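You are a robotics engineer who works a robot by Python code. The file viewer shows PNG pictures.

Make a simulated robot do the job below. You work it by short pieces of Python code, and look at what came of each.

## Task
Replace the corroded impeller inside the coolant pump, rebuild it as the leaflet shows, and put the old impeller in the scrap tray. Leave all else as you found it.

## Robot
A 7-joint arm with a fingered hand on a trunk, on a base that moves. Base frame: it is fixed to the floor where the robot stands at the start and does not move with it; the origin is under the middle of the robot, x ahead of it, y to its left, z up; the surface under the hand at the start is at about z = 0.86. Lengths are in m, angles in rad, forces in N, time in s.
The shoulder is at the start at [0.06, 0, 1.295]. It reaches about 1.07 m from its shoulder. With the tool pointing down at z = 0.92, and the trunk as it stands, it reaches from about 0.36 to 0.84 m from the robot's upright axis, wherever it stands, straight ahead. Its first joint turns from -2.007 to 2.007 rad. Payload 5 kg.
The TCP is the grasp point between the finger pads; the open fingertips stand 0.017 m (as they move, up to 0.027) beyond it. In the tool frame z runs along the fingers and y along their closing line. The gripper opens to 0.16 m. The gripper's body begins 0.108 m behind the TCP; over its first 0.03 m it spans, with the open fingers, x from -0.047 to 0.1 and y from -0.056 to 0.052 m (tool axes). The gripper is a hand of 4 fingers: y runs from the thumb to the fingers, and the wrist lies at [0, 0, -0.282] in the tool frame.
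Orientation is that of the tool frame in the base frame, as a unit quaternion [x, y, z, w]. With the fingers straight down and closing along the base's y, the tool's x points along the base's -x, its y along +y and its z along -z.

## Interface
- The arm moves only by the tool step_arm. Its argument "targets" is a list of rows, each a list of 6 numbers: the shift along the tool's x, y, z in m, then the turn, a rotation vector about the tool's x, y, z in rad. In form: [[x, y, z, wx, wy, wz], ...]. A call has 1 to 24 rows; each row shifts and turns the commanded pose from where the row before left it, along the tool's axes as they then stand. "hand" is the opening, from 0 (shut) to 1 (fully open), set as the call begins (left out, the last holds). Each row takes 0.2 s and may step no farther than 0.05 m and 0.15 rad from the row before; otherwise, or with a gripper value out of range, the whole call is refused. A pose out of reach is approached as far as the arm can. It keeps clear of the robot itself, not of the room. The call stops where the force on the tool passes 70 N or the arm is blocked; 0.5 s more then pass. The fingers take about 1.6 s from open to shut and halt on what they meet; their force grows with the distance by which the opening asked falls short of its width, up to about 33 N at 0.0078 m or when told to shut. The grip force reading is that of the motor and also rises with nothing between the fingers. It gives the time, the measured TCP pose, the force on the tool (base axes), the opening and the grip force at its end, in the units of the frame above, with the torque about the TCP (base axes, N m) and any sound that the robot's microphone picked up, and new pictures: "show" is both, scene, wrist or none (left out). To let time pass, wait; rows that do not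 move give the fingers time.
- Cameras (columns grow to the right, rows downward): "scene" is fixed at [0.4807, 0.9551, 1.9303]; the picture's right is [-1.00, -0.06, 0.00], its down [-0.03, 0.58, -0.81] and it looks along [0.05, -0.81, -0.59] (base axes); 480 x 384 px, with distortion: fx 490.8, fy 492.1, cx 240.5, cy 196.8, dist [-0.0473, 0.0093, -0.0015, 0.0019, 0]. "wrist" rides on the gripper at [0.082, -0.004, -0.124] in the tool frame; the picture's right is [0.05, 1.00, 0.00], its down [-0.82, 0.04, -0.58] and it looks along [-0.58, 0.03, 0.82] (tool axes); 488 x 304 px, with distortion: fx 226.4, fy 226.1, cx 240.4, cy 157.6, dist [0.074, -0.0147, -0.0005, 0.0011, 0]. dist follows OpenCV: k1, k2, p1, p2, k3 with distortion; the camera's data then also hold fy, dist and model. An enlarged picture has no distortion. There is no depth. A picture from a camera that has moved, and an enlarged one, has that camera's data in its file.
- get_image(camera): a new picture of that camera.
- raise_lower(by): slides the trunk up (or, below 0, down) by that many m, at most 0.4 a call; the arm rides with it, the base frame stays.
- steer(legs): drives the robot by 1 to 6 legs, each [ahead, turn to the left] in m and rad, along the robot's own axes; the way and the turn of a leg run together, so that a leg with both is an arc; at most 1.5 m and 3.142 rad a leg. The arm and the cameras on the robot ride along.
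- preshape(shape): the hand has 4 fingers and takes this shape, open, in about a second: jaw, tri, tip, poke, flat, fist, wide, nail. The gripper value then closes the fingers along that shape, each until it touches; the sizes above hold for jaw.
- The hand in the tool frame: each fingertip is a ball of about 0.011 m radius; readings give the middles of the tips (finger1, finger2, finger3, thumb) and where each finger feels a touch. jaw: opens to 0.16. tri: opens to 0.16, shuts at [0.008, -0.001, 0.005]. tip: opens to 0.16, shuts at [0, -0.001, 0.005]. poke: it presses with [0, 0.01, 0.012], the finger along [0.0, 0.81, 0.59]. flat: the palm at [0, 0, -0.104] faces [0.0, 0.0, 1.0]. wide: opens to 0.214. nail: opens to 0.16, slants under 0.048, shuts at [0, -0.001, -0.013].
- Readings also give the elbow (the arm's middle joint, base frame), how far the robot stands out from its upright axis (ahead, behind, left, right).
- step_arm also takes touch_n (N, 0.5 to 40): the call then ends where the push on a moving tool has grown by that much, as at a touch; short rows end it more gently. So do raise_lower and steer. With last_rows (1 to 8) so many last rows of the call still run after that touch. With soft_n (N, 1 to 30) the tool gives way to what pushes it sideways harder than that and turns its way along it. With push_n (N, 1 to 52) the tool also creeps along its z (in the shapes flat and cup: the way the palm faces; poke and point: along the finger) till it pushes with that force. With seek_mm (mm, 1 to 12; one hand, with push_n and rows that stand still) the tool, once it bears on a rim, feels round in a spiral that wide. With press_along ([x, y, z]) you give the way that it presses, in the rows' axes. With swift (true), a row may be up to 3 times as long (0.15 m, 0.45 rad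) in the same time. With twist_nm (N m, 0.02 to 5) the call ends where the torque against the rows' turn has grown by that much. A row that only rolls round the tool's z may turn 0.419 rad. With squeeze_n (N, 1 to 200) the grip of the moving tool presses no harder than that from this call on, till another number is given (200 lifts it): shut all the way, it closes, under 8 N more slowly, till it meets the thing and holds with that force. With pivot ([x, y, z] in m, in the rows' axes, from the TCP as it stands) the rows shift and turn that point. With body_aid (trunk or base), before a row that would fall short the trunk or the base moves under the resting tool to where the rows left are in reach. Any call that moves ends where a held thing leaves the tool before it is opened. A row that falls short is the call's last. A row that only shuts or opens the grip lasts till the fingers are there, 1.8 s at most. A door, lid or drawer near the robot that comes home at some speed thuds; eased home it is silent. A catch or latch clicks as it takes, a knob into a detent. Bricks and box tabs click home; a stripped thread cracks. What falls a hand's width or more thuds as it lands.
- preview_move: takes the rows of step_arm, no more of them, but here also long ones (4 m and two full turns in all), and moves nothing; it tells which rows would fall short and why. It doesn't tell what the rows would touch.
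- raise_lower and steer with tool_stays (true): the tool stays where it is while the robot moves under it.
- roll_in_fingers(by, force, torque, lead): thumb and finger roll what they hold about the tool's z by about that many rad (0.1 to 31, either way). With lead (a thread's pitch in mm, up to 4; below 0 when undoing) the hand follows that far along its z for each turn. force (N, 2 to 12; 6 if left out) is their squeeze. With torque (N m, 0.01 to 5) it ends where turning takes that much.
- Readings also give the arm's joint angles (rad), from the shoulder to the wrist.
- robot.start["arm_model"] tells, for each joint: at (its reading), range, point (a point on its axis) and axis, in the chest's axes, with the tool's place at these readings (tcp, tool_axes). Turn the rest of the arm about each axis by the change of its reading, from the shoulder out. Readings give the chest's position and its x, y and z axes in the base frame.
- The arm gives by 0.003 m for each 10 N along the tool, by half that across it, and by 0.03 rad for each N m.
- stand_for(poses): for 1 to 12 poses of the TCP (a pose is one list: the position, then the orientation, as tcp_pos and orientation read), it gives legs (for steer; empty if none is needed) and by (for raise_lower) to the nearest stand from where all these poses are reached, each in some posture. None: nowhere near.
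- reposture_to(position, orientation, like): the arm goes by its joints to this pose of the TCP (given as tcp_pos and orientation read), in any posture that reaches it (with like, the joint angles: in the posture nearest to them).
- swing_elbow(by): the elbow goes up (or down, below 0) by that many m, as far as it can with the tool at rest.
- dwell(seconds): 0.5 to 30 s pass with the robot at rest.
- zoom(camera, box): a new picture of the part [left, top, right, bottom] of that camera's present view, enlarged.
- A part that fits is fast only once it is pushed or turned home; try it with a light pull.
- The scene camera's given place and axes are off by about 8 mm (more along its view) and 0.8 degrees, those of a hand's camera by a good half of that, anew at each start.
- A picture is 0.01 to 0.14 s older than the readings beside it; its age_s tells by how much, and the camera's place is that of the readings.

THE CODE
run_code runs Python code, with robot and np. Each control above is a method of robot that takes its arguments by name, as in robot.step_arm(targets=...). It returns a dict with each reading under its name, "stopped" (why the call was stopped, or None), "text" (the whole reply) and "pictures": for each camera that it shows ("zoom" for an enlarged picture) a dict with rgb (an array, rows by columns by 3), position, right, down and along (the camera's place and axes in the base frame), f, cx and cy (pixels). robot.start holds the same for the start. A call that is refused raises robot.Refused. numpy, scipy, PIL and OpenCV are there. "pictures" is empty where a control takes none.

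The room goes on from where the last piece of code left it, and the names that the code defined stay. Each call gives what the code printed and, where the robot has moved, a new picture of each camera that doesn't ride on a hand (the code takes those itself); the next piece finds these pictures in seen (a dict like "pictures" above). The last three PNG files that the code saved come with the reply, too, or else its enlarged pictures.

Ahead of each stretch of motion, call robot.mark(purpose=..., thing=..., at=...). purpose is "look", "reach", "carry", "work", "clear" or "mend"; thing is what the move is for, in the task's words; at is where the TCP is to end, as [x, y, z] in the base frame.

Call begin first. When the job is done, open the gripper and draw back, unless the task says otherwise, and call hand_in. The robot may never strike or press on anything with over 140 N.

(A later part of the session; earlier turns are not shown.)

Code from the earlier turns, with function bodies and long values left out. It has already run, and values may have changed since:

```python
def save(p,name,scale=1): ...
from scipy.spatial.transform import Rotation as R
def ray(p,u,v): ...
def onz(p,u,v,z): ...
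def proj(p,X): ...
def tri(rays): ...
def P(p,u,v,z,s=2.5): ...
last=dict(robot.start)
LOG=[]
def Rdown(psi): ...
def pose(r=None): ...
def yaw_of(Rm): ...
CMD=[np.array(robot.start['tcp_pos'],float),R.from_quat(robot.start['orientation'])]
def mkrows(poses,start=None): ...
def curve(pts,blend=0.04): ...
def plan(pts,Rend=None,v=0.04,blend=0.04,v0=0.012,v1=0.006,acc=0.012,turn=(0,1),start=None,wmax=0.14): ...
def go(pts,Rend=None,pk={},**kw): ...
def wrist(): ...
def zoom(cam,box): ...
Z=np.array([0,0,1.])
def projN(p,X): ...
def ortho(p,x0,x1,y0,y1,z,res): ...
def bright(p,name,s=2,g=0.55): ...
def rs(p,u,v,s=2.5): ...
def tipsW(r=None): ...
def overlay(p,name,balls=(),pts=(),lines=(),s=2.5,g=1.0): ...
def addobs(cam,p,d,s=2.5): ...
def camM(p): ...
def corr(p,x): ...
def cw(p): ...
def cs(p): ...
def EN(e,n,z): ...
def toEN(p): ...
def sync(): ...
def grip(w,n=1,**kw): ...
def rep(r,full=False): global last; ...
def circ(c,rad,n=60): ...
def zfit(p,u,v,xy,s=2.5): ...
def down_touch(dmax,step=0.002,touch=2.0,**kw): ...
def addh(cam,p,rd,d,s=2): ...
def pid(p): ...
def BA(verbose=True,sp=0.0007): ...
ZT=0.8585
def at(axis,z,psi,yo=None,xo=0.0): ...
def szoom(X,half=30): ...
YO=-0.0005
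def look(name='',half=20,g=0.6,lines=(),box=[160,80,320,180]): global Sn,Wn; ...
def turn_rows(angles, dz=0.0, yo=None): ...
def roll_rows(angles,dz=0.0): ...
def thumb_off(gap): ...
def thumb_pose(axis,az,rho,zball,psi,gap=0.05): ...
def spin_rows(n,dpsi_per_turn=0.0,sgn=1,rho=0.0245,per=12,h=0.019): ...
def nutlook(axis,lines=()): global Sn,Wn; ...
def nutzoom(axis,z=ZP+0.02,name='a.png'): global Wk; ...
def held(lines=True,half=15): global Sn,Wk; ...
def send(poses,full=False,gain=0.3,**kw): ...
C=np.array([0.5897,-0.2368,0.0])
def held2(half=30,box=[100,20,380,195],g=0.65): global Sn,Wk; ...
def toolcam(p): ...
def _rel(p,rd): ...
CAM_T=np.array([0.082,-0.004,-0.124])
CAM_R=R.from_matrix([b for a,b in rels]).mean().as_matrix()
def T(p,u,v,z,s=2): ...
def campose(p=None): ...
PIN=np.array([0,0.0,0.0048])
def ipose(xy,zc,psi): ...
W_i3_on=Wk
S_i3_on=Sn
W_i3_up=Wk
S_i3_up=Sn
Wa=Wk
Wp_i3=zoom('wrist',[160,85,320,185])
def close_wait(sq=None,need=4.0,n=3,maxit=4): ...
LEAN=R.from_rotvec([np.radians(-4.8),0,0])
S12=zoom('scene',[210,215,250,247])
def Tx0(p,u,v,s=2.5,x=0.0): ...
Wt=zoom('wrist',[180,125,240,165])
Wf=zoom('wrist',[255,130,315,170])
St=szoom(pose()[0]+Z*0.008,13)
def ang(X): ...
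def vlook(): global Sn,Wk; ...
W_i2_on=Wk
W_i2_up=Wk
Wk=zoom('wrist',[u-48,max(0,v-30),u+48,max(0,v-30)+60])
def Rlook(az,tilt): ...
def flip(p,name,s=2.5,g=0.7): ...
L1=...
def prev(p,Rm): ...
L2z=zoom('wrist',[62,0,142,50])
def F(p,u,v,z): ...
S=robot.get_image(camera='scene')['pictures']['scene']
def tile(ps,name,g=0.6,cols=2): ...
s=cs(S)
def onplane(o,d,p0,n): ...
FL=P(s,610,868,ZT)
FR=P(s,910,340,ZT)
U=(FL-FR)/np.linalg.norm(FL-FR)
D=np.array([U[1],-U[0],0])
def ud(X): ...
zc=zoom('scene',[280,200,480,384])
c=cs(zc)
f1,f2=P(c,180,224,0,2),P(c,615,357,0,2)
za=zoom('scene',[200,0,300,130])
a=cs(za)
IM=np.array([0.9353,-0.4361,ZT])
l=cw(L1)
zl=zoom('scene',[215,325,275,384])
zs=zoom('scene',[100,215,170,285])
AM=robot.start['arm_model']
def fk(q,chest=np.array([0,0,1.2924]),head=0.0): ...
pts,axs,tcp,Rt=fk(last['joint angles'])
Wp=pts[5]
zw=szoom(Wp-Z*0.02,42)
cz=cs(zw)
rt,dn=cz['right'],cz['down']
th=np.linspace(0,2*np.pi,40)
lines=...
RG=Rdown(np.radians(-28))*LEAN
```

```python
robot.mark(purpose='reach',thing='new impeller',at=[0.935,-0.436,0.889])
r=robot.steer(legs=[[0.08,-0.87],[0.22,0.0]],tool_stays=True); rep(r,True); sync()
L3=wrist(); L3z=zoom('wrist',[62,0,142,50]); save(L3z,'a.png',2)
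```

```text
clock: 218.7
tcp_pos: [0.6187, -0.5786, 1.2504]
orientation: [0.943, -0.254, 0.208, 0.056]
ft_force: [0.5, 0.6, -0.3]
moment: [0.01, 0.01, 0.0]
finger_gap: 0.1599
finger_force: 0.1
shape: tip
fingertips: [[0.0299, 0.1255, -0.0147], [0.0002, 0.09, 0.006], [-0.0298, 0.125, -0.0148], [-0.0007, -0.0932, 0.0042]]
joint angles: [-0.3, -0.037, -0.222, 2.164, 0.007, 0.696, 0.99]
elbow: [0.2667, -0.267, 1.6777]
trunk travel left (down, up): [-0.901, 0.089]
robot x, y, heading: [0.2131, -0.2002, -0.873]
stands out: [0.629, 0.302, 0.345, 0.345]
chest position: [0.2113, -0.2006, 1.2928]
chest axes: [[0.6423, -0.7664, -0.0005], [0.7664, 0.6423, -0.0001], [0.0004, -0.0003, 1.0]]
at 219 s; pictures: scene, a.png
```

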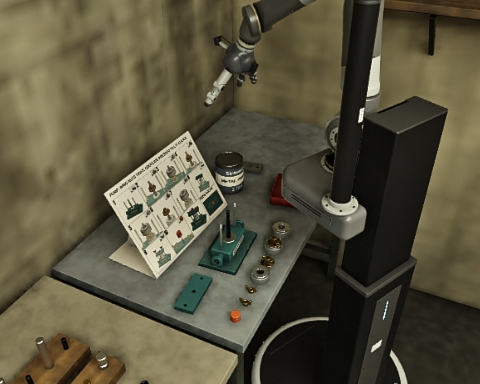

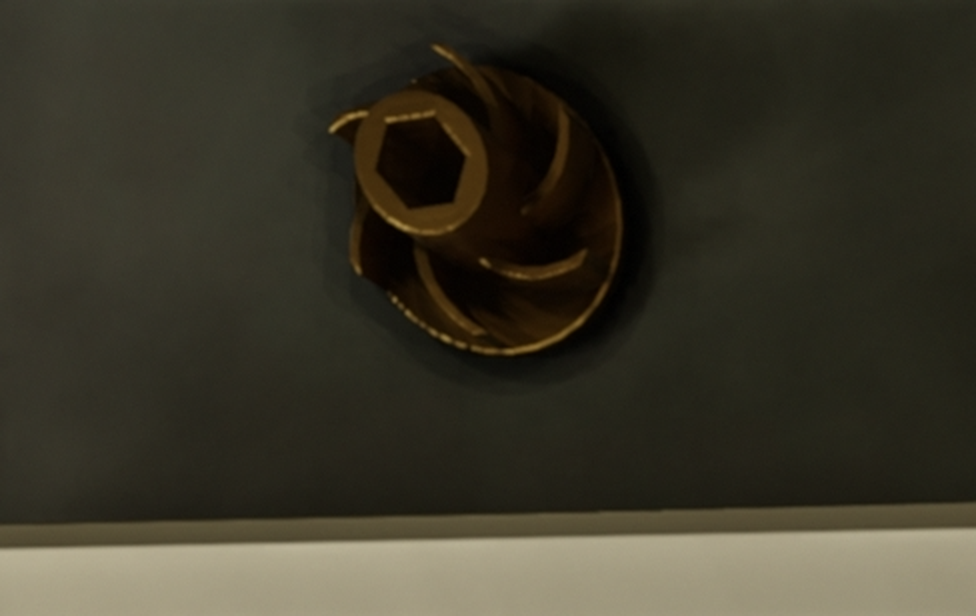

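```python
HP=[([sx*0.03,0.125,-0.015],0.012) for sx in (1,-1)]+[([sx*0.03,0.09,-0.06],0.014) for sx in (1,-1)]+[([sx*0.035,sy*0.04,-0.135],0.018) for sx in (1,-1) for sy in (1,-1)]+[([0,-0.09,-0.04],0.016),([0,-0.05,0.004],0.017),([0,0.04,0.006],0.015),([0.082,-0.004,-0.124],0.02),([0.06,-0.004,-0.14],0.012),([0,0,-0.282],0.056),([0,0,-0.2],0.04)]
LT0,LT1=np.array([0.749,-0.540,1.12]),np.array([0.933,-0.164,1.12]); LB0=np.array([0.614,-0.472,ZT])
def leafdist(X):
    a=LT1-LT0; b=LB0-LT0; d=X-LT0
    return np.linalg.norm(d-np.clip(d@a/(a@a),0,1)*a-np.clip(d@b/(b@b),0,1)*b)-0.003
def clear(ps):
    out=[]
    for p,Rm in ps:
        X=[(p+Rm.apply(h),r_) for h,r_ in HP]
        out.append((min(0.675-(x-FL)@D-r_ for x,r_ in X),min(leafdist(x)-r_ for x,r_ in X)))
    return np.array(out)
def planf(pts,Rf,ang,v=0.04,blend=0.04,v0=0.012,v1=0.006,acc=0.012,turn=(0,1),wmax=0.14,start=None):
    # like plan, with the orientation Rf(f), f from 0 to 1, turning by ang in all
    p0,R0=start or CMD
    c,s_=curve([p0]+list(pts),blend); L=s_[-1]; ss=np.linspace(0,L,400)
    vel=np.minimum(np.minimum(np.sqrt(v0**2+2*acc*ss),np.sqrt(v1**2+2*acc*(L-ss))),v)
    fr=np.clip((ss/L-turn[0])/(turn[1]-turn[0]),0,1)
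    dt=np.maximum(np.diff(ss)/((vel[1:]+vel[:-1])/2),np.diff(fr)*ang/wmax)
    T_=np.r_[0,np.cumsum(dt)]; n=int(np.ceil(T_[-1]-1e-6)); out=[]; e0=(R0*Rf(0).inv()).as_rotvec()
    for t in np.linspace(0,T_[-1],n+1)[1:]:
        si=np.interp(t,T_,ss); f=np.interp(t,T_,fr)
        out.append((np.array([np.interp(si,s_,c[:,k]) for k in range(3)]),R.from_rotvec(e0*(1-f))*Rf(f)))
    return out
def run(ps,**kw):
    k=int(np.ceil(len(ps)/24)); n=int(np.ceil(len(ps)/k))
    for i in range(0,len(ps),n):
        r=send(ps[i:i+n],**kw)
        if r['stopped']: break
    return r
def RN(psi,lean=2.0): return Rlook(psi,lean)*LEAN
def Rf(f): return Rlook(150+185*f,-25*(1-min(1,f*1.6))+2*f)*R.from_rotvec(LEAN.as_rotvec()*f)
top=np.array([IM[0],IM[1],1.165])
ps=planf([top-D*0.11+Z*0.05-U*0.03,top+Z*0.02-D*0.015,top],Rf,np.radians(190),turn=(0,0.9),wmax=0.145,v0=0.02,v1=0.008)
print(len(ps),clear(ps).round(3).T)
print(robot.preview_move(targets=mkrows(ps))['text'])
dn=[(np.array([IM[0],IM[1],z]),RN(335)) for z in np.arange(1.16,0.885,-0.015)]
print(clear(dn).round(3).T)
```

```text
25 [[0.257 0.244 0.22  0.197 0.175 0.155 0.137 0.122 0.109 0.099 0.091 0.086 0.077 0.069 0.063 0.059 0.055 0.053 0.051 0.05  0.051 0.053 0.054 0.034
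  0.024]
 [0.139 0.136 0.134 0.13  0.117 0.106 0.098 0.092 0.089 0.088 0.086 0.085 0.085 0.084 0.084 0.077 0.07  0.064 0.061 0.062 0.068 0.078 0.09  0.097
  0.097]]
Traceback (most recent call last):
  File "code99", line 35, in <module>
    print(robot.preview_move(targets=mkrows(ps))['text'])
          ~~~~~~~~~~~~~~~~~~^^^^^^^^^^^^^^^^^^^^
Refused: the rows must be a list of 1 to 24 entries
at 219 s; pictures: none, as the robot has not moved
```

```python
ps=planf([top-D*0.11+Z*0.05-U*0.03,top+Z*0.02-D*0.015,top],Rf,np.radians(187),turn=(0,0.94),wmax=0.146,v0=0.02,v1=0.008)
print(len(ps),clear(ps).min(0).round(3),np.linalg.norm(np.array(mkrows(ps))[:,3:],axis=1).max(),np.linalg.norm(np.array(mkrows(ps))[:,:3],axis=1).max())
print(robot.preview_move(targets=mkrows(ps)[:24])['text'])
dn=[(np.array([IM[0],IM[1],z]),RN(335)) for z in np.arange(1.16,0.885,-0.015)]
print(clear(dn).round(3).T)
```

```text
24 [0.024 0.06 ] 0.1467589691572645 0.01845702336561246
every row is in reach
fingertips at the last pose, as now bent (base frame): [[0.959, -0.31, 1.19], [0.973, -0.353, 1.167], [1.013, -0.336, 1.192], [0.896, -0.519, 1.154]]
[[0.024 0.024 0.024 0.024 0.024 0.024 0.024 0.024 0.024 0.024 0.024 0.024 0.024 0.024 0.024 0.024 0.024 0.024 0.024]
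 [0.094 0.086 0.08  0.076 0.074 0.069 0.056 0.043 0.031 0.021 0.014 0.013 0.018 0.025 0.033 0.04  0.048 0.055 0.063]]
at 219 s; pictures: scene
```

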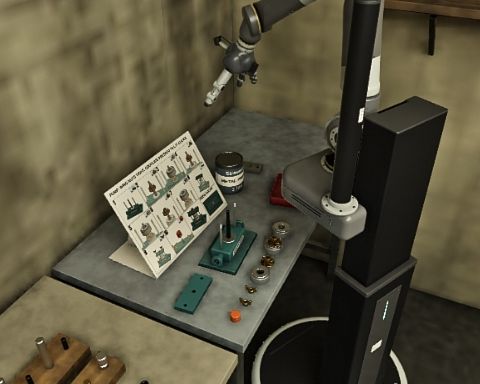

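```python
robot.mark(purpose='reach',thing='new impeller',at=[0.935,-0.436,0.889])
r=run(ps,hand=0.04/0.16,squeeze_n=200)
print(r['joint angles'],r['elbow'],r['chest position'])
L4=wrist(); save(L4,'a.png',2.5)
u,v=proj(cw(L4),IM+Z*0.01); print(u,v)
L4z=zoom('wrist',[u-40,max(0,v-25),u+40,max(0,v-25)+50]); bright(L4z,'b.png',2,0.6)
bright(szoom(pose()[0]+Z*0.08,80),'c.png',2,0.7)
```

```text
t=223.9 enz [-0.0833  0.3879  1.1656] yaw -24.9 tilt [4.47 2.36] F [ 1.  -0.2  0. ] M [0.01, 0.01, 0.01] gap 0.0401 ff 0.1 tips [-0.0003, 0.03, 0.0064] [0.0002, -0.0318, 0.0038] j7 -1.75  {}
[-0.408, 0.843, 0.325, 1.052, -0.595, 1.459, -1.751] [0.5386, -0.375, 1.521] [0.2109, -0.1995, 1.2922]
226.0738688095634 44.74106493953579
at 224 s; pictures: scene, a.png, b.png, c.png
```

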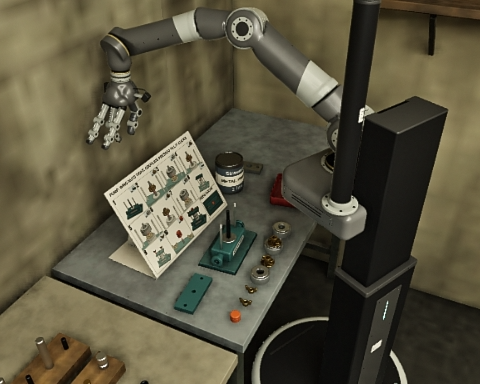

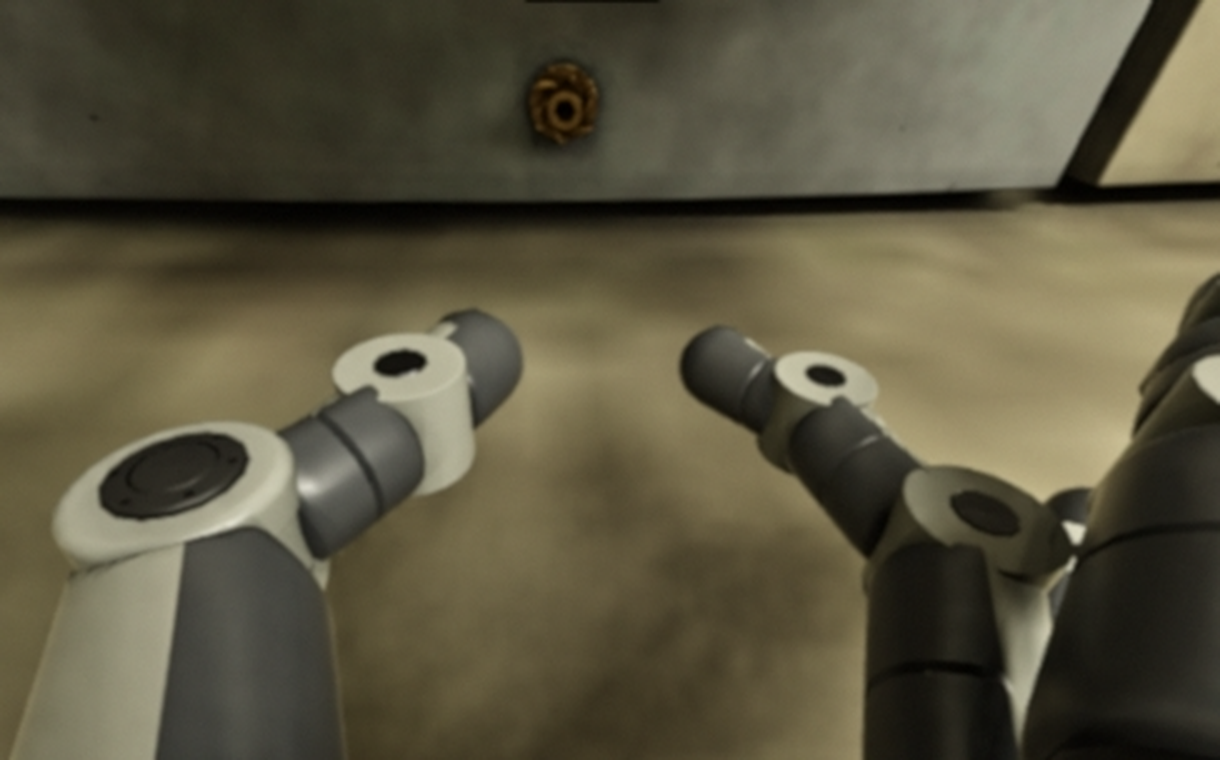

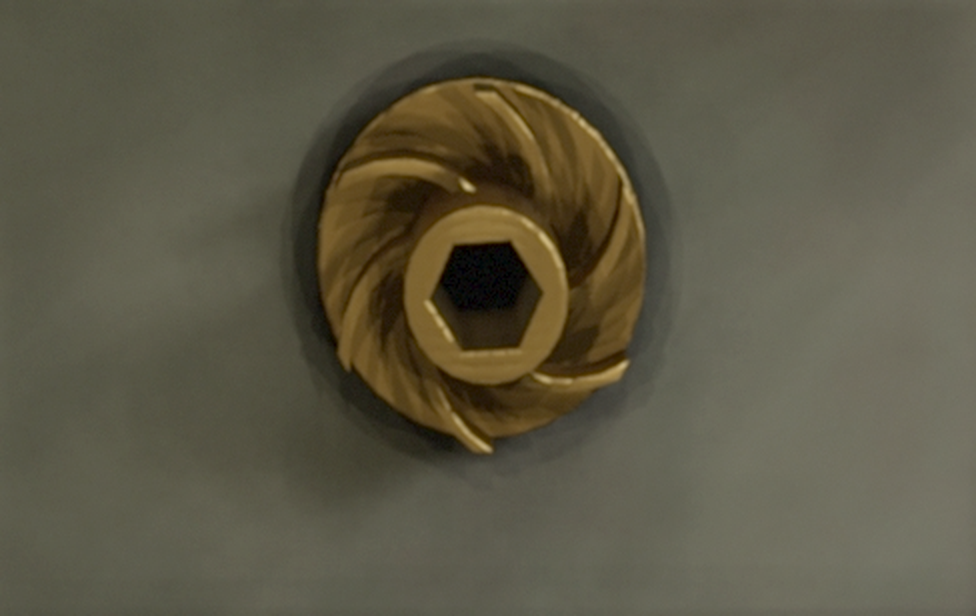

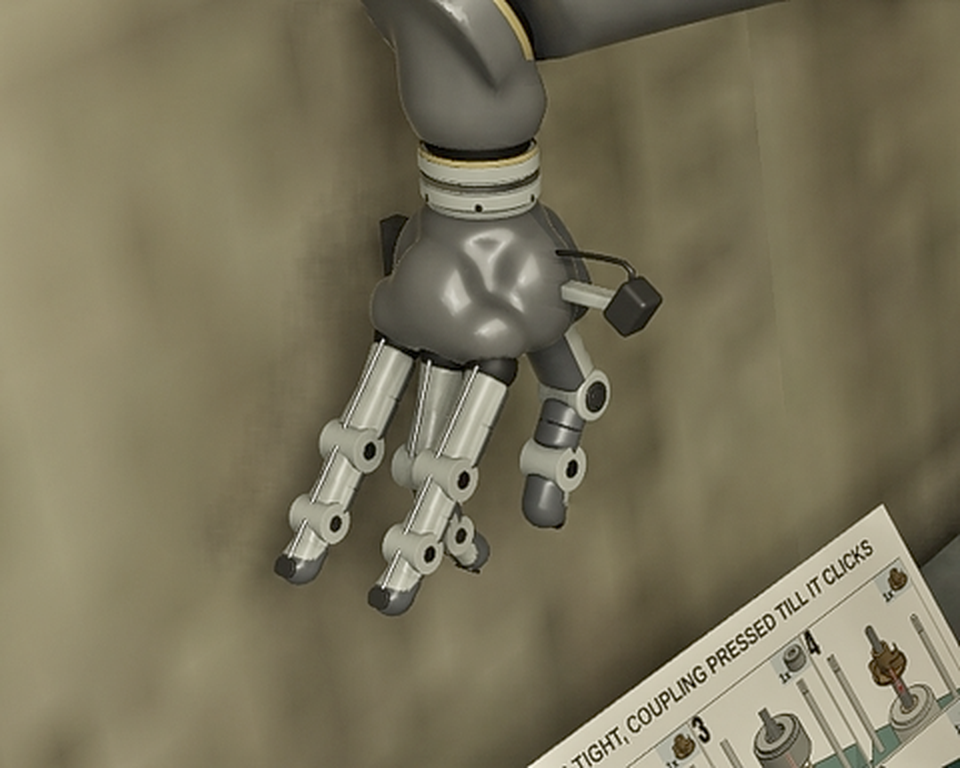

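```python
w=cw(L4z); hub=P(w,487,295,ZT+0.022,2); print('hub',hub.round(4),ud(hub))
X,res=tri([rs(w,487,295,2),rs(cw(L2z),417,169,2)]); print('tri',X.round(4),res)
print('vanes',[round(float(np.degrees(np.arctan2(*(P(w,*uv,ZT+0.0112,2)-hub)[1::-1]))),1) for uv in [(490,450),(627,365),(622,178),(477,88),(338,175),(347,370)]])
print('hex',[round(float(np.degrees(np.arctan2(*(P(w,*uv,ZT+0.022,2)-hub)[1::-1]))),1) for uv in [(453,245),(510,240),(542,292),(520,349),(462,352),(428,299)]])
print('back edge',[ud(P(cw(L4),*uv,ZT)) for uv in [(100,199),(560,202),(1000,190)]])
p2,R2=pose(); zb=szoom(p2+R2.apply([-0.04,0,-0.15]),30); 
def box(x): return [p2+R2.apply([x,y,z]) for y,z in [(-0.04,-0.17),(0.04,-0.17),(0.04,-0.11),(-0.04,-0.11),(-0.04,-0.17)]]
overlay(cs(zb),'a.png',lines=[box(-0.05),box(-0.065)],s=2,g=0.6)
r1=[r for r in LOG if abs(r['clock']-206.5)<0.1][0]; p1,R1=pose(r1)
def box1(x): return [p1+R1.apply([x,y,z]) for y,z in [(-0.04,-0.17),(0.04,-0.17),(0.04,-0.11),(-0.04,-0.11),(-0.04,-0.17)]]
overlay(cs(za),'b.png',lines=[box1(-0.05),box1(-0.065)],s=2,g=0.6)
```

```text
hub [ 0.9322 -0.4354  0.8805] [-0.3745  0.5984  0.8805]
tri [ 0.9325 -0.4362  0.8838] [0.0013362822900879064, 0.001336282290087722]
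vanes [-22.5, 37.2, 99.9, 158.1, -146.0, -81.9]
hex [-167.4, 131.3, 69.7, 9.7, -49.7, -109.6]
back edge [array([-0.6871,  0.659 ,  0.8585]), array([-0.3802,  0.6622,  0.8585]), array([-0.0479,  0.6648,  0.8585])]
at 224 s; pictures: a.png, b.png
```

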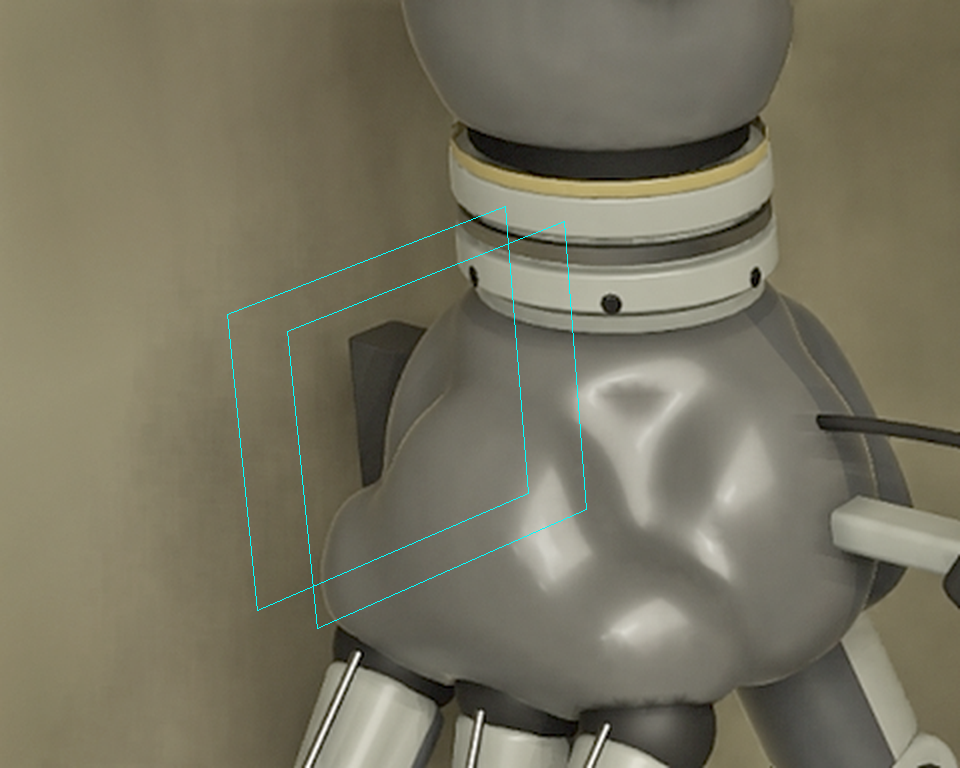

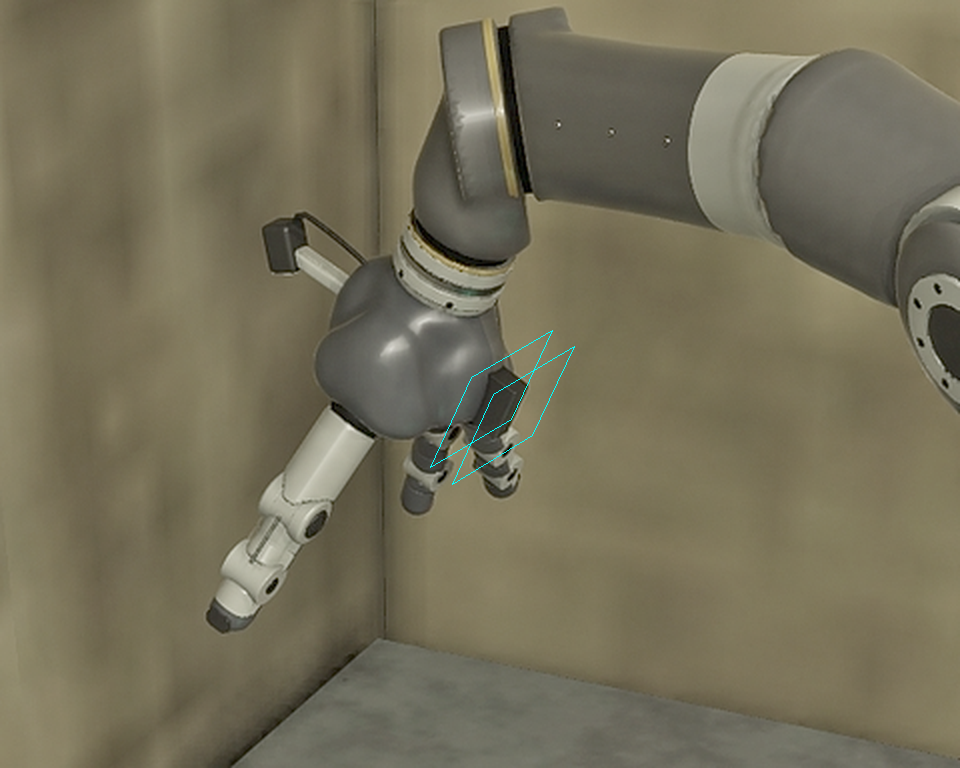

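```python
IMx=np.array([0.9325,-0.4357,0.])
def npose(xy,zc,psi,lean=2.0):
    Rm=RN(psi,lean); return np.array([xy[0],xy[1],zc])-Rm.apply(PIN),Rm
pg,Rg=npose(IMx,0.897,331)
mid=IMx+D*0.009
ps=plan([mid+Z*1.08,mid+Z*0.97,pg],Rg,v=0.03,turn=(0.65,1),blend=0.03)
print(len(ps),clear(ps).round(3).T)
r=run(ps)
print(r['joint angles'],r['elbow'])
held()
pts,axs,tcp,Rt=fk(r['joint angles'],np.array(r['chest position']),r['robot x, y, heading'][2])
print('forearm to leaflet',min(leafdist(pts[5]+(pts[4]-pts[5])*f) for f in np.linspace(0,1,30))-0.047)
save(wrist(),'b.png',2.5)
```

```text
11 [[0.023 0.021 0.019 0.018 0.018 0.018 0.018 0.019 0.02  0.021 0.022]
 [0.089 0.081 0.078 0.058 0.037 0.022 0.021 0.032 0.042 0.05  0.054]]
t=226.7 enz [-0.086   0.3874  0.9012] yaw -28.7 tilt [4.29 2.85] F [0.4 1.  0.6] M [0.02, 0.0, -0.02] gap 0.0401 ff 0.1 tips [-0.0003, 0.03, 0.0064] [0.0002, -0.0318, 0.0038] j7 -1.49  {}
[-0.417, 1.185, 0.291, 1.119, -0.522, 0.96, -1.491] [0.5879, -0.3997, 1.4056]
forearm to leaflet 0.06777734540596073
at 227 s; pictures: scene, a.png, b.png
```

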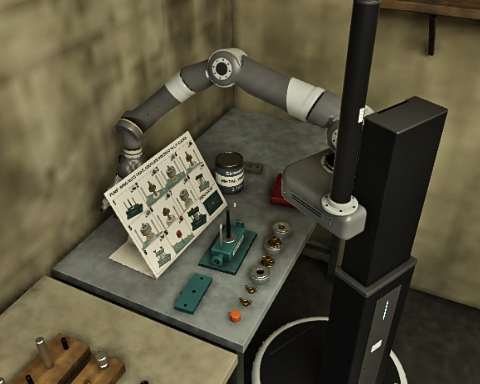

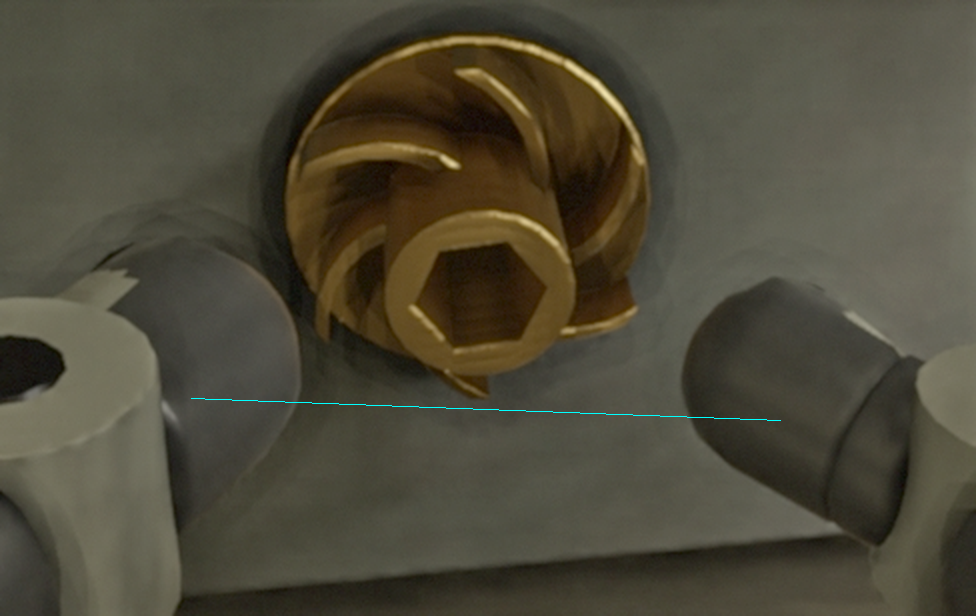

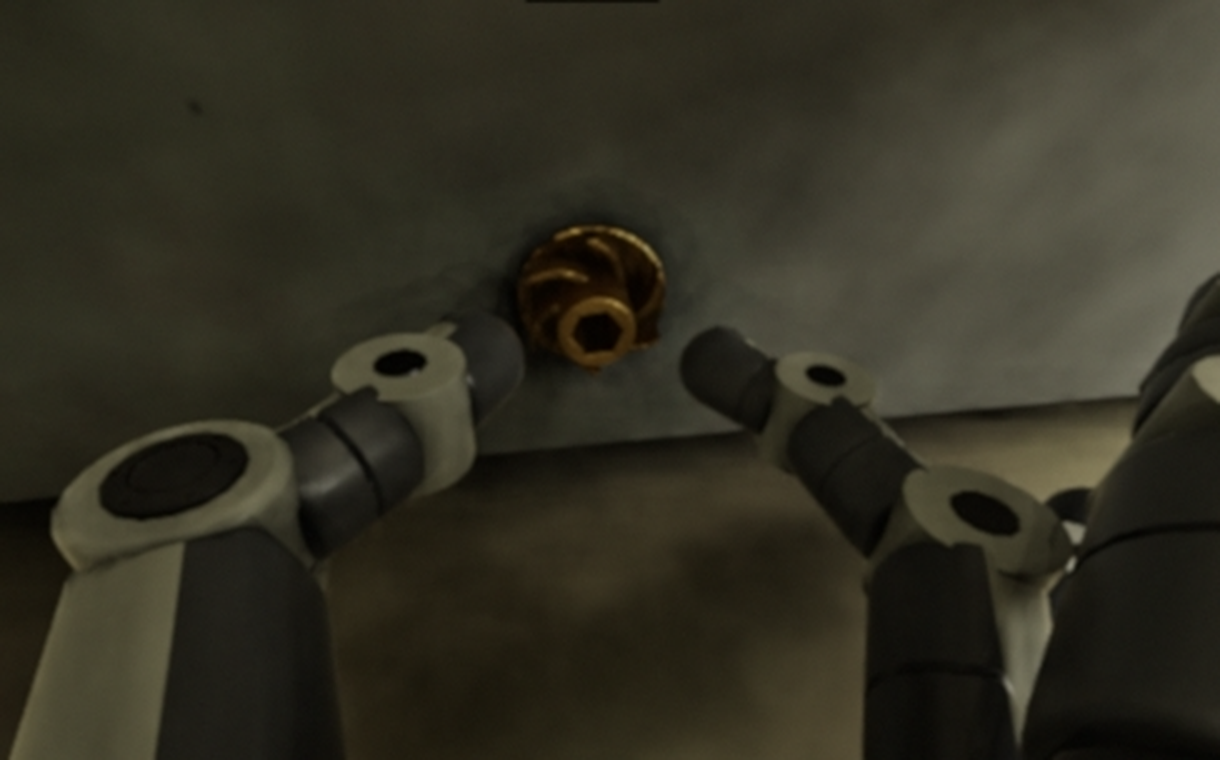

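```python
def intool(p,u,v,z,s=2):
    X=P(cw(p),u,v,z,s); q,Rq=campose(p); return Rq.inv().apply(X-q),X
def cpose():
    return campose(wrist())
print(CAM_T,CAM_R)
bright(Wp_i3,'a.png',2,0.6); bright(Wa,'b.png',2,0.6)
print('now',intool(Wk,481,293,ZT+0.022), campose(Wk)[0], pose()[0], CMD[0])
print('ref',intool(Wp_i3,500,358,ZT+0.022), campose(Wp_i3)[0])
print('ref held',intool(Wa,497,358,ZT+0.022), campose(Wa)[0])
```

```text
[ 0.082 -0.004 -0.124] [[ 0.0517 -0.8149 -0.5773]
 [ 0.9987  0.0424  0.0296]
 [ 0.0004 -0.5781  0.816 ]]
now (array([ 0.0021, -0.001 ,  0.0199]), array([ 0.9319, -0.4344,  0.8805])) [ 0.9329 -0.4357  0.9005] [ 0.933  -0.4359  0.9012] [ 0.9324 -0.4359  0.9016]
ref (array([-0.0006,  0.0013,  0.0108]), array([ 0.4672, -0.178 ,  0.8805])) [ 0.469  -0.1797  0.8911]
ref held (array([-0.0008,  0.0009,  0.011 ]), array([ 0.4654, -0.1782,  0.8805])) [ 0.4668 -0.1799  0.8914]
at 227 s; pictures: a.png, b.png
```

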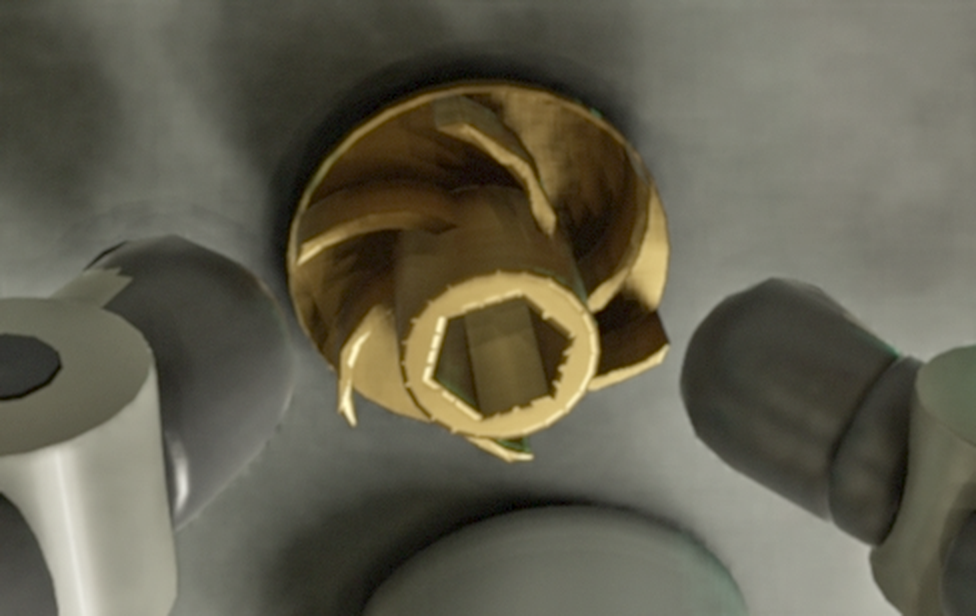

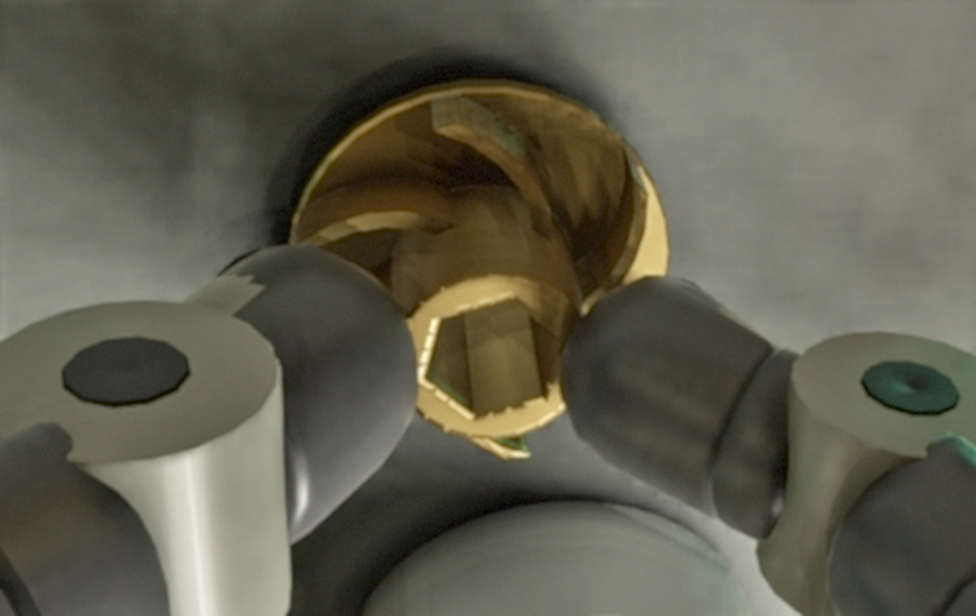

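```python
pg=CMD[0]+CMD[1].apply([0.0018,-0.002,0.0108])
r=go([pg],pk=dict(v0=0.006,v1=0.003))
Wn_pre=zoom('wrist',[160,85,320,185]); bright(Wn_pre,'b.png',2,0.6)
if not r['stopped'] and np.linalg.norm(r['ft_force'])<3:
    r=close_wait(10,need=7)
held(); Wn_on=Wk; bright(Wn_pre,'b.png',2,0.6)
```

```text
t=227.4 enz [-0.086   0.384   0.8903] yaw -28.7 tilt [4.29 2.85] F [ 0.8 -0.1 -0.5] M [-0.01, -0.03, 0.01] gap 0.0401 ff 0.1 tips [-0.0003, 0.03, 0.0064] [0.0002, -0.0318, 0.0038] j7 -1.49  {}
t=229.3 enz [-0.0871  0.3851  0.8909] yaw -28.7 tilt [4.29 2.85] F [ 0.2 -0.1  0.5] M [0.02, -0.03, 0.0] gap 0.0161 ff 10.2 tips [0.0006, 0.0161, 0.006] [0.0004, -0.0217, 0.0032] j7 -1.49  {'touch': [None, [0.0022, 0.0088, 0.0071], None, [-0.0011, -0.013, 0.0082]]}
at 229 s; pictures: scene, a.png, b.png
```

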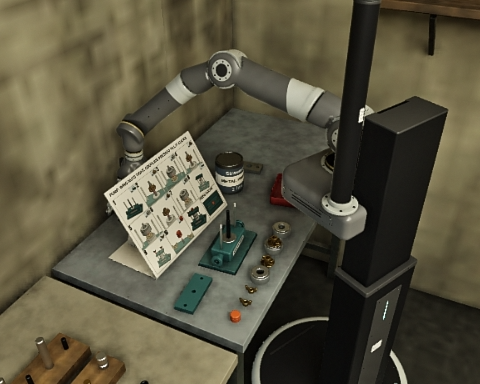

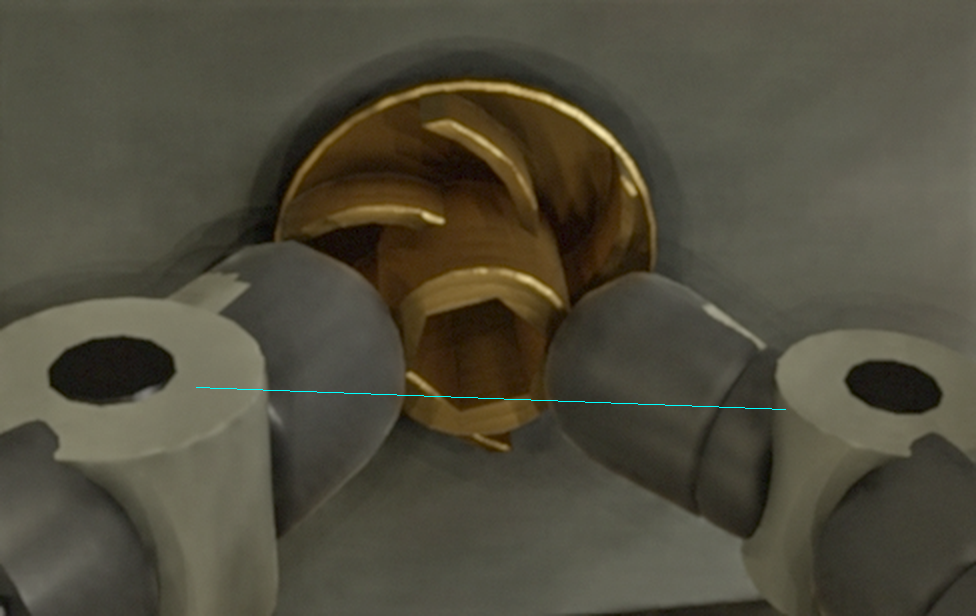

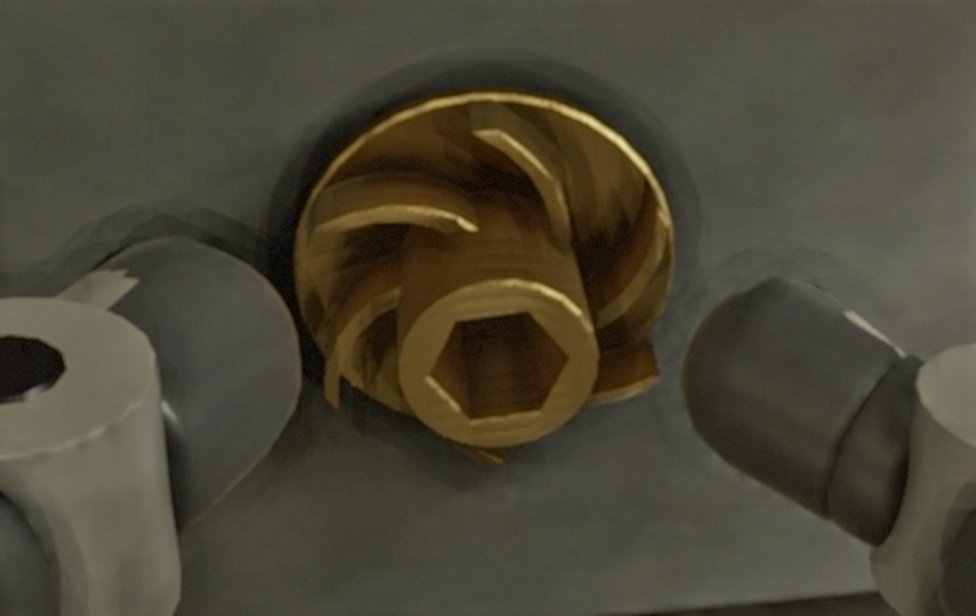

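```python
for r in LOG:
    if 110<r['clock']<152 and r['shape']=='tip': print('%.1f'%r['clock'],toEN(pose(r)[0]),r['finger_gap'],r['finger_force'],r['fingertips'][1],r['fingertips'][3],r.get('touch'))
robot.mark(purpose='carry',thing='new impeller',at=[float(C[0]),float(C[1]),0.944])
r=go([CMD[0]+Z*0.022+D*0.002],RN(333),pk=dict(v=0.012,v0=0.004,v1=0.008,acc=0.004))
held(); Wn_up=Wk; bright(Wn_on,'b.png',2,0.6)
```

```text
114.6 [-0.0019 -0.0009  1.0548] 0.1601 0.0 [0.0002, 0.0918, 0.0068] [0.0006, -0.0923, 0.0049] None
116.3 [0.0004 0.0004 0.9881] 0.0685 0.0 [0.0002, 0.0372, 0.0069] [0.0001, -0.0543, 0.0055] None
119.0 [0.0021 0.0006 0.9896] 0.0224 10.0 [-0.0001, 0.0232, 0.0063] [0.0005, -0.0204, 0.0031] [None, [0.0035, 0.0209, 0.0173], None, [0.0006, -0.0145, 0.0078]]
120.5 [0.0018 0.0009 0.9901] 0.0305 0.1 [0.0006, 0.0263, 0.006] [-0.0001, -0.028, 0.0035] None
122.2 [0.0019 0.0006 0.9901] 0.0209 9.9 [0.0007, 0.0217, 0.0077] [0.0, -0.0192, 0.003] [None, [-0.0038, 0.0209, 0.0189], None, [-0.0022, -0.0121, 0.0077]]
123.9 [0.0012 0.0007 0.9911] 0.0281 0.1 [-0.0007, 0.0255, 0.0072] [-0.0003, -0.0274, 0.0044] [None, None, None, [-0.0007, -0.0219, 0.0142]]
125.2 [0.001  0.0012 0.9916] 0.0179 9.8 [-0.0001, 0.0174, 0.0062] [-0.0002, -0.0201, 0.0045] [None, [0.0021, 0.0097, 0.007], None, [-0.0023, -0.0135, 0.0084]]
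127.5 [0.0023 0.0005 1.0583] 0.0173 9.8 [-0.0001, 0.0174, 0.0062] [-0.0002, -0.0201, 0.0045] [None, [0.0023, 0.0099, 0.009], None, [0.0008, -0.0144, 0.0092]]
129.8 [ 0.0177 -0.134   0.8912] 0.0171 10.0 [-0.0003, 0.0173, 0.0061] [-0.0002, -0.0201, 0.0045] [None, [0.0018, 0.0104, 0.008], None, [0.0021, -0.0141, 0.0113]]
131.3 [ 0.0176 -0.134   0.8896] 0.0402 0.0 [0.0, 0.0301, 0.0054] [-0.0001, -0.0333, 0.0034] None
133.6 [-0.0001  0.0007  1.0483] 0.0401 0.1 [0.0, 0.0301, 0.0054] [-0.0001, -0.0333, 0.0034] None
146.9 [0.0004 0.0007 1.0451] 0.1598 0.1 [-0.0001, 0.0913, 0.0071] [0.0001, -0.091, 0.0055] None
148.6 [-0.0003  0.0005  0.9677] 0.0633 0.0 [0.0002, 0.0336, 0.0058] [-0.0002, -0.0531, 0.0039] None
151.0 [-0.0002  0.0006  0.968 ] 0.0174 10.3 [-0.0002, 0.0169, 0.0053] [0.0003, -0.0201, 0.0041] [None, [0.002, 0.0101, 0.0084], None, [-0.0017, -0.0132, 0.0102]]
t=230.5 enz [-0.0863  0.3872  0.9064] yaw -27.1 tilt [4.34 3.02] F [0.1 0.8 0.5] M [-0.04, 0.01, 0.0] gap 0.0001 ff 0.0 tips [0.0001, 0.0081, 0.0062] [0.0001, -0.0137, 0.0039] j7 -1.52 STOP:stopped in row 3: the held thing left the tool; the commanded pose is now the measured one {'stopped in row 3': 'the held thing left the tool; the commanded pose is now the measured one'}
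   >> stopped in row 3: the held thing left the tool; the commanded pose is now the measured one
at 231 s; pictures: scene, a.png, b.png
```

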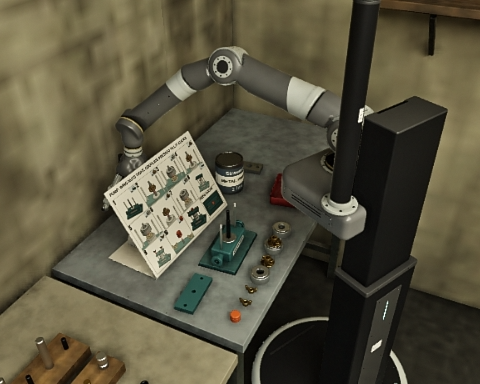

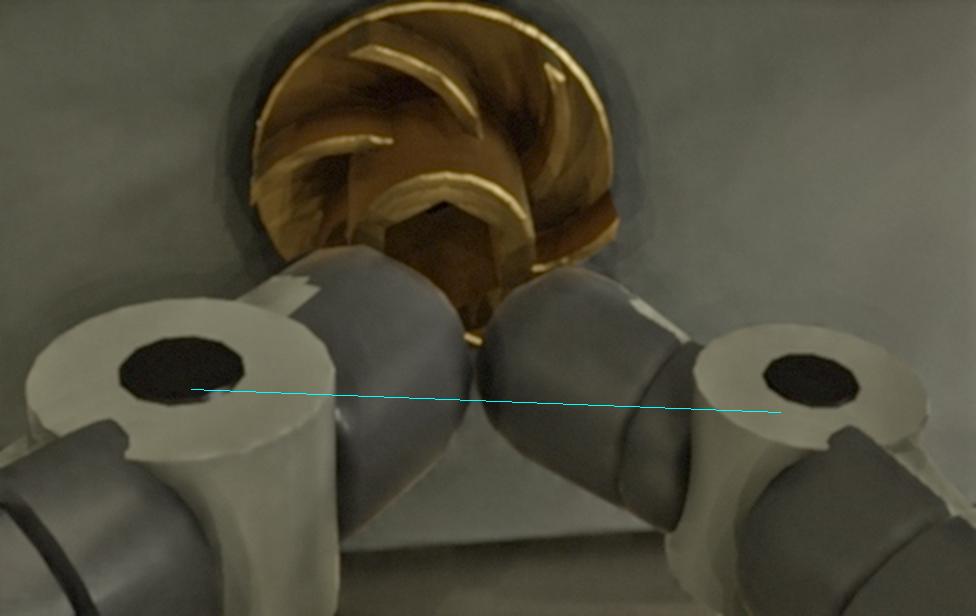

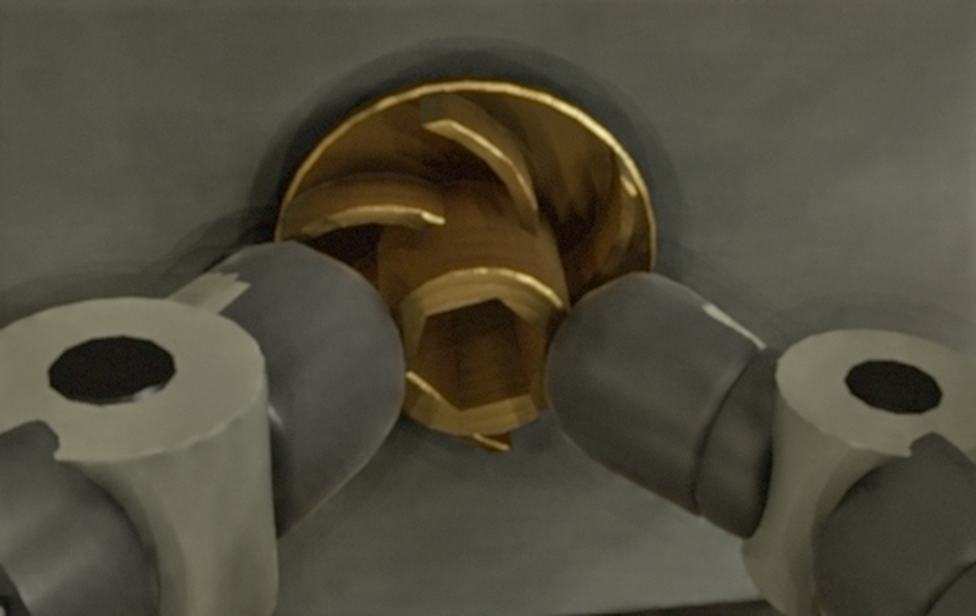

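```python
for r in LOG:
    if (154<r['clock']<170 or 186<r['clock']<201): print('%.1f'%r['clock'],r['shape'],toEN(pose(r)[0]),r['finger_gap'],r['finger_force'],r['fingertips'],r.get('touch'))
w=cw(Wk); hub=P(w,447,255,ZT+0.022,2); print(hub.round(4),campose(Wk)[0])
print([round(float(np.degrees(np.arctan2(*(P(w,*uv,ZT+0.0112,2)-hub)[1::-1]))),1) for uv in [(355,54),(553,66),(619,228),(256,200)]])
bright(St,'a.png',2,0.6); bright(Wt,'b.png',2,0.6); bright(Wf,'c.png',2,0.6)
```

```text
154.5 nail [ 0.0004 -0.0002  1.0425] 0.1596 0.0 [[0.0295, 0.12, -0.0112], [-0.0001, 0.0861, 0.0083], [-0.0299, 0.1175, -0.009], [-0.0002, -0.085, 0.0079]] None
156.6 nail [ 0.0002 -0.0006  0.9715] 0.0472 0.0 [[0.0295, 0.12, -0.0112], [0.0006, 0.029, -0.0117], [-0.03, 0.1196, -0.0098], [-0.0003, -0.0367, -0.0099]] None
157.6 nail [ 0.0001 -0.0003  0.9711] 0.034 0.0 [[0.0307, 0.1215, -0.0114], [0.0001, 0.0278, -0.0118], [-0.0298, 0.1243, -0.0155], [0.0002, -0.0299, -0.0129]] None
158.5 tip [ 0.0001 -0.0003  0.9711] 0.1602 0.1 [[0.0307, 0.1215, -0.0114], [0.0003, 0.0904, 0.0077], [-0.0298, 0.1243, -0.0155], [0.001, -0.0897, 0.0058]] None
160.4 tip [-0.0015  0.0003  0.953 ] 0.064 0.0 [[0.0302, 0.1213, -0.0126], [-0.0006, 0.0409, 0.0061], [-0.0301, 0.1253, -0.015], [0.0001, -0.0481, 0.0039]] None
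162.7 tip [-0.0004  0.0005  0.9537] 0.0396 12.1 [[0.0301, 0.1023, 0.0018], [-0.0005, 0.0308, 0.0066], [-0.0298, 0.1018, 0.0011], [-0.0002, -0.0304, 0.0045]] [None, [0.0012, 0.0225, 0.006], None, [-0.0026, -0.0212, 0.0036]]
165.1 tip [-0.0007 -0.0007  0.9971] 0.0386 12.1 [[0.0309, 0.095, 0.0051], [-0.0005, 0.0308, 0.0066], [-0.0305, 0.0948, 0.0033], [-0.0002, -0.0304, 0.0045]] [None, [0.001, 0.0235, 0.0061], None, [-0.0015, -0.0195, 0.0044]]
168.1 tip [-0.052  -0.1342  0.904 ] 0.0376 12.0 [[0.03, 0.0951, 0.0043], [-0.0005, 0.0308, 0.0066], [-0.0293, 0.0945, 0.0045], [-0.001, -0.0291, 0.0037]] [None, [0.0017, 0.0245, 0.0061], None, [-0.0017, -0.0198, 0.0046]]
169.8 tip [-0.0514 -0.1359  0.905 ] 0.0545 0.0 [[0.0306, 0.1219, -0.0121], [-0.0007, 0.0379, 0.0071], [-0.03, 0.1252, -0.0149], [-0.0001, -0.04, 0.0043]] None
187.2 tip [0.0012 0.0013 0.9302] 0.0627 13.3 [[0.03, 0.1254, -0.0152], [0.0003, 0.0393, 0.0059], [-0.0294, 0.1251, -0.0152], [0.0002, -0.0474, 0.0037]] None
189.7 tip [0.0014 0.0014 0.9304] 0.04 11.9 [[0.0307, 0.0998, 0.0026], [0.0007, 0.0305, 0.0059], [-0.03, 0.1077, -0.0013], [0.0002, -0.0299, 0.0036]] [None, [0.0014, 0.0234, 0.0062], None, [-0.0015, -0.0193, 0.0043]]
191.4 tip [ 0.0006 -0.0001  0.9528] 0.0392 11.7 [[0.0302, 0.0949, 0.0036], [0.0007, 0.0305, 0.0059], [-0.0295, 0.0952, 0.0037], [0.0002, -0.0299, 0.0036]] [None, [0.0009, 0.0231, 0.0061], None, [-0.0007, -0.0202, 0.0042]]
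195.9 tip [-0.3667 -0.1056  0.9247] 0.0388 12.6 [[0.0302, 0.0949, 0.0036], [0.0007, 0.0305, 0.0059], [-0.0302, 0.0938, 0.004], [-0.0001, -0.0292, 0.0042]] [None, [0.001, 0.0231, 0.0063], None, [-0.0014, -0.0195, 0.0042]]
198.6 tip [-0.3714 -0.1043  0.8824] 0.0388 12.5 [[0.0302, 0.0949, 0.0036], [0.0007, 0.0305, 0.0059], [-0.0302, 0.0938, 0.004], [-0.0001, -0.0292, 0.0042]] [None, [0.0017, 0.0235, 0.0063], None, [-0.0016, -0.0211, 0.0057]]
200.3 tip [-0.3713 -0.1044  0.882 ] 0.0451 0.0 [[0.0303, 0.1193, -0.0088], [0.0, 0.0259, 0.004], [-0.0293, 0.1168, -0.0082], [0.0001, -0.0347, 0.0034]] [None, [0.0019, 0.0186, 0.0051], None, [-0.0016, -0.0236, 0.0051]]
[ 0.9293 -0.4374  0.8805] [ 0.9331 -0.4362  0.9063]
[-179.4, 119.2, 56.4, -120.3]
at 231 s; pictures: a.png, b.png, c.png
```

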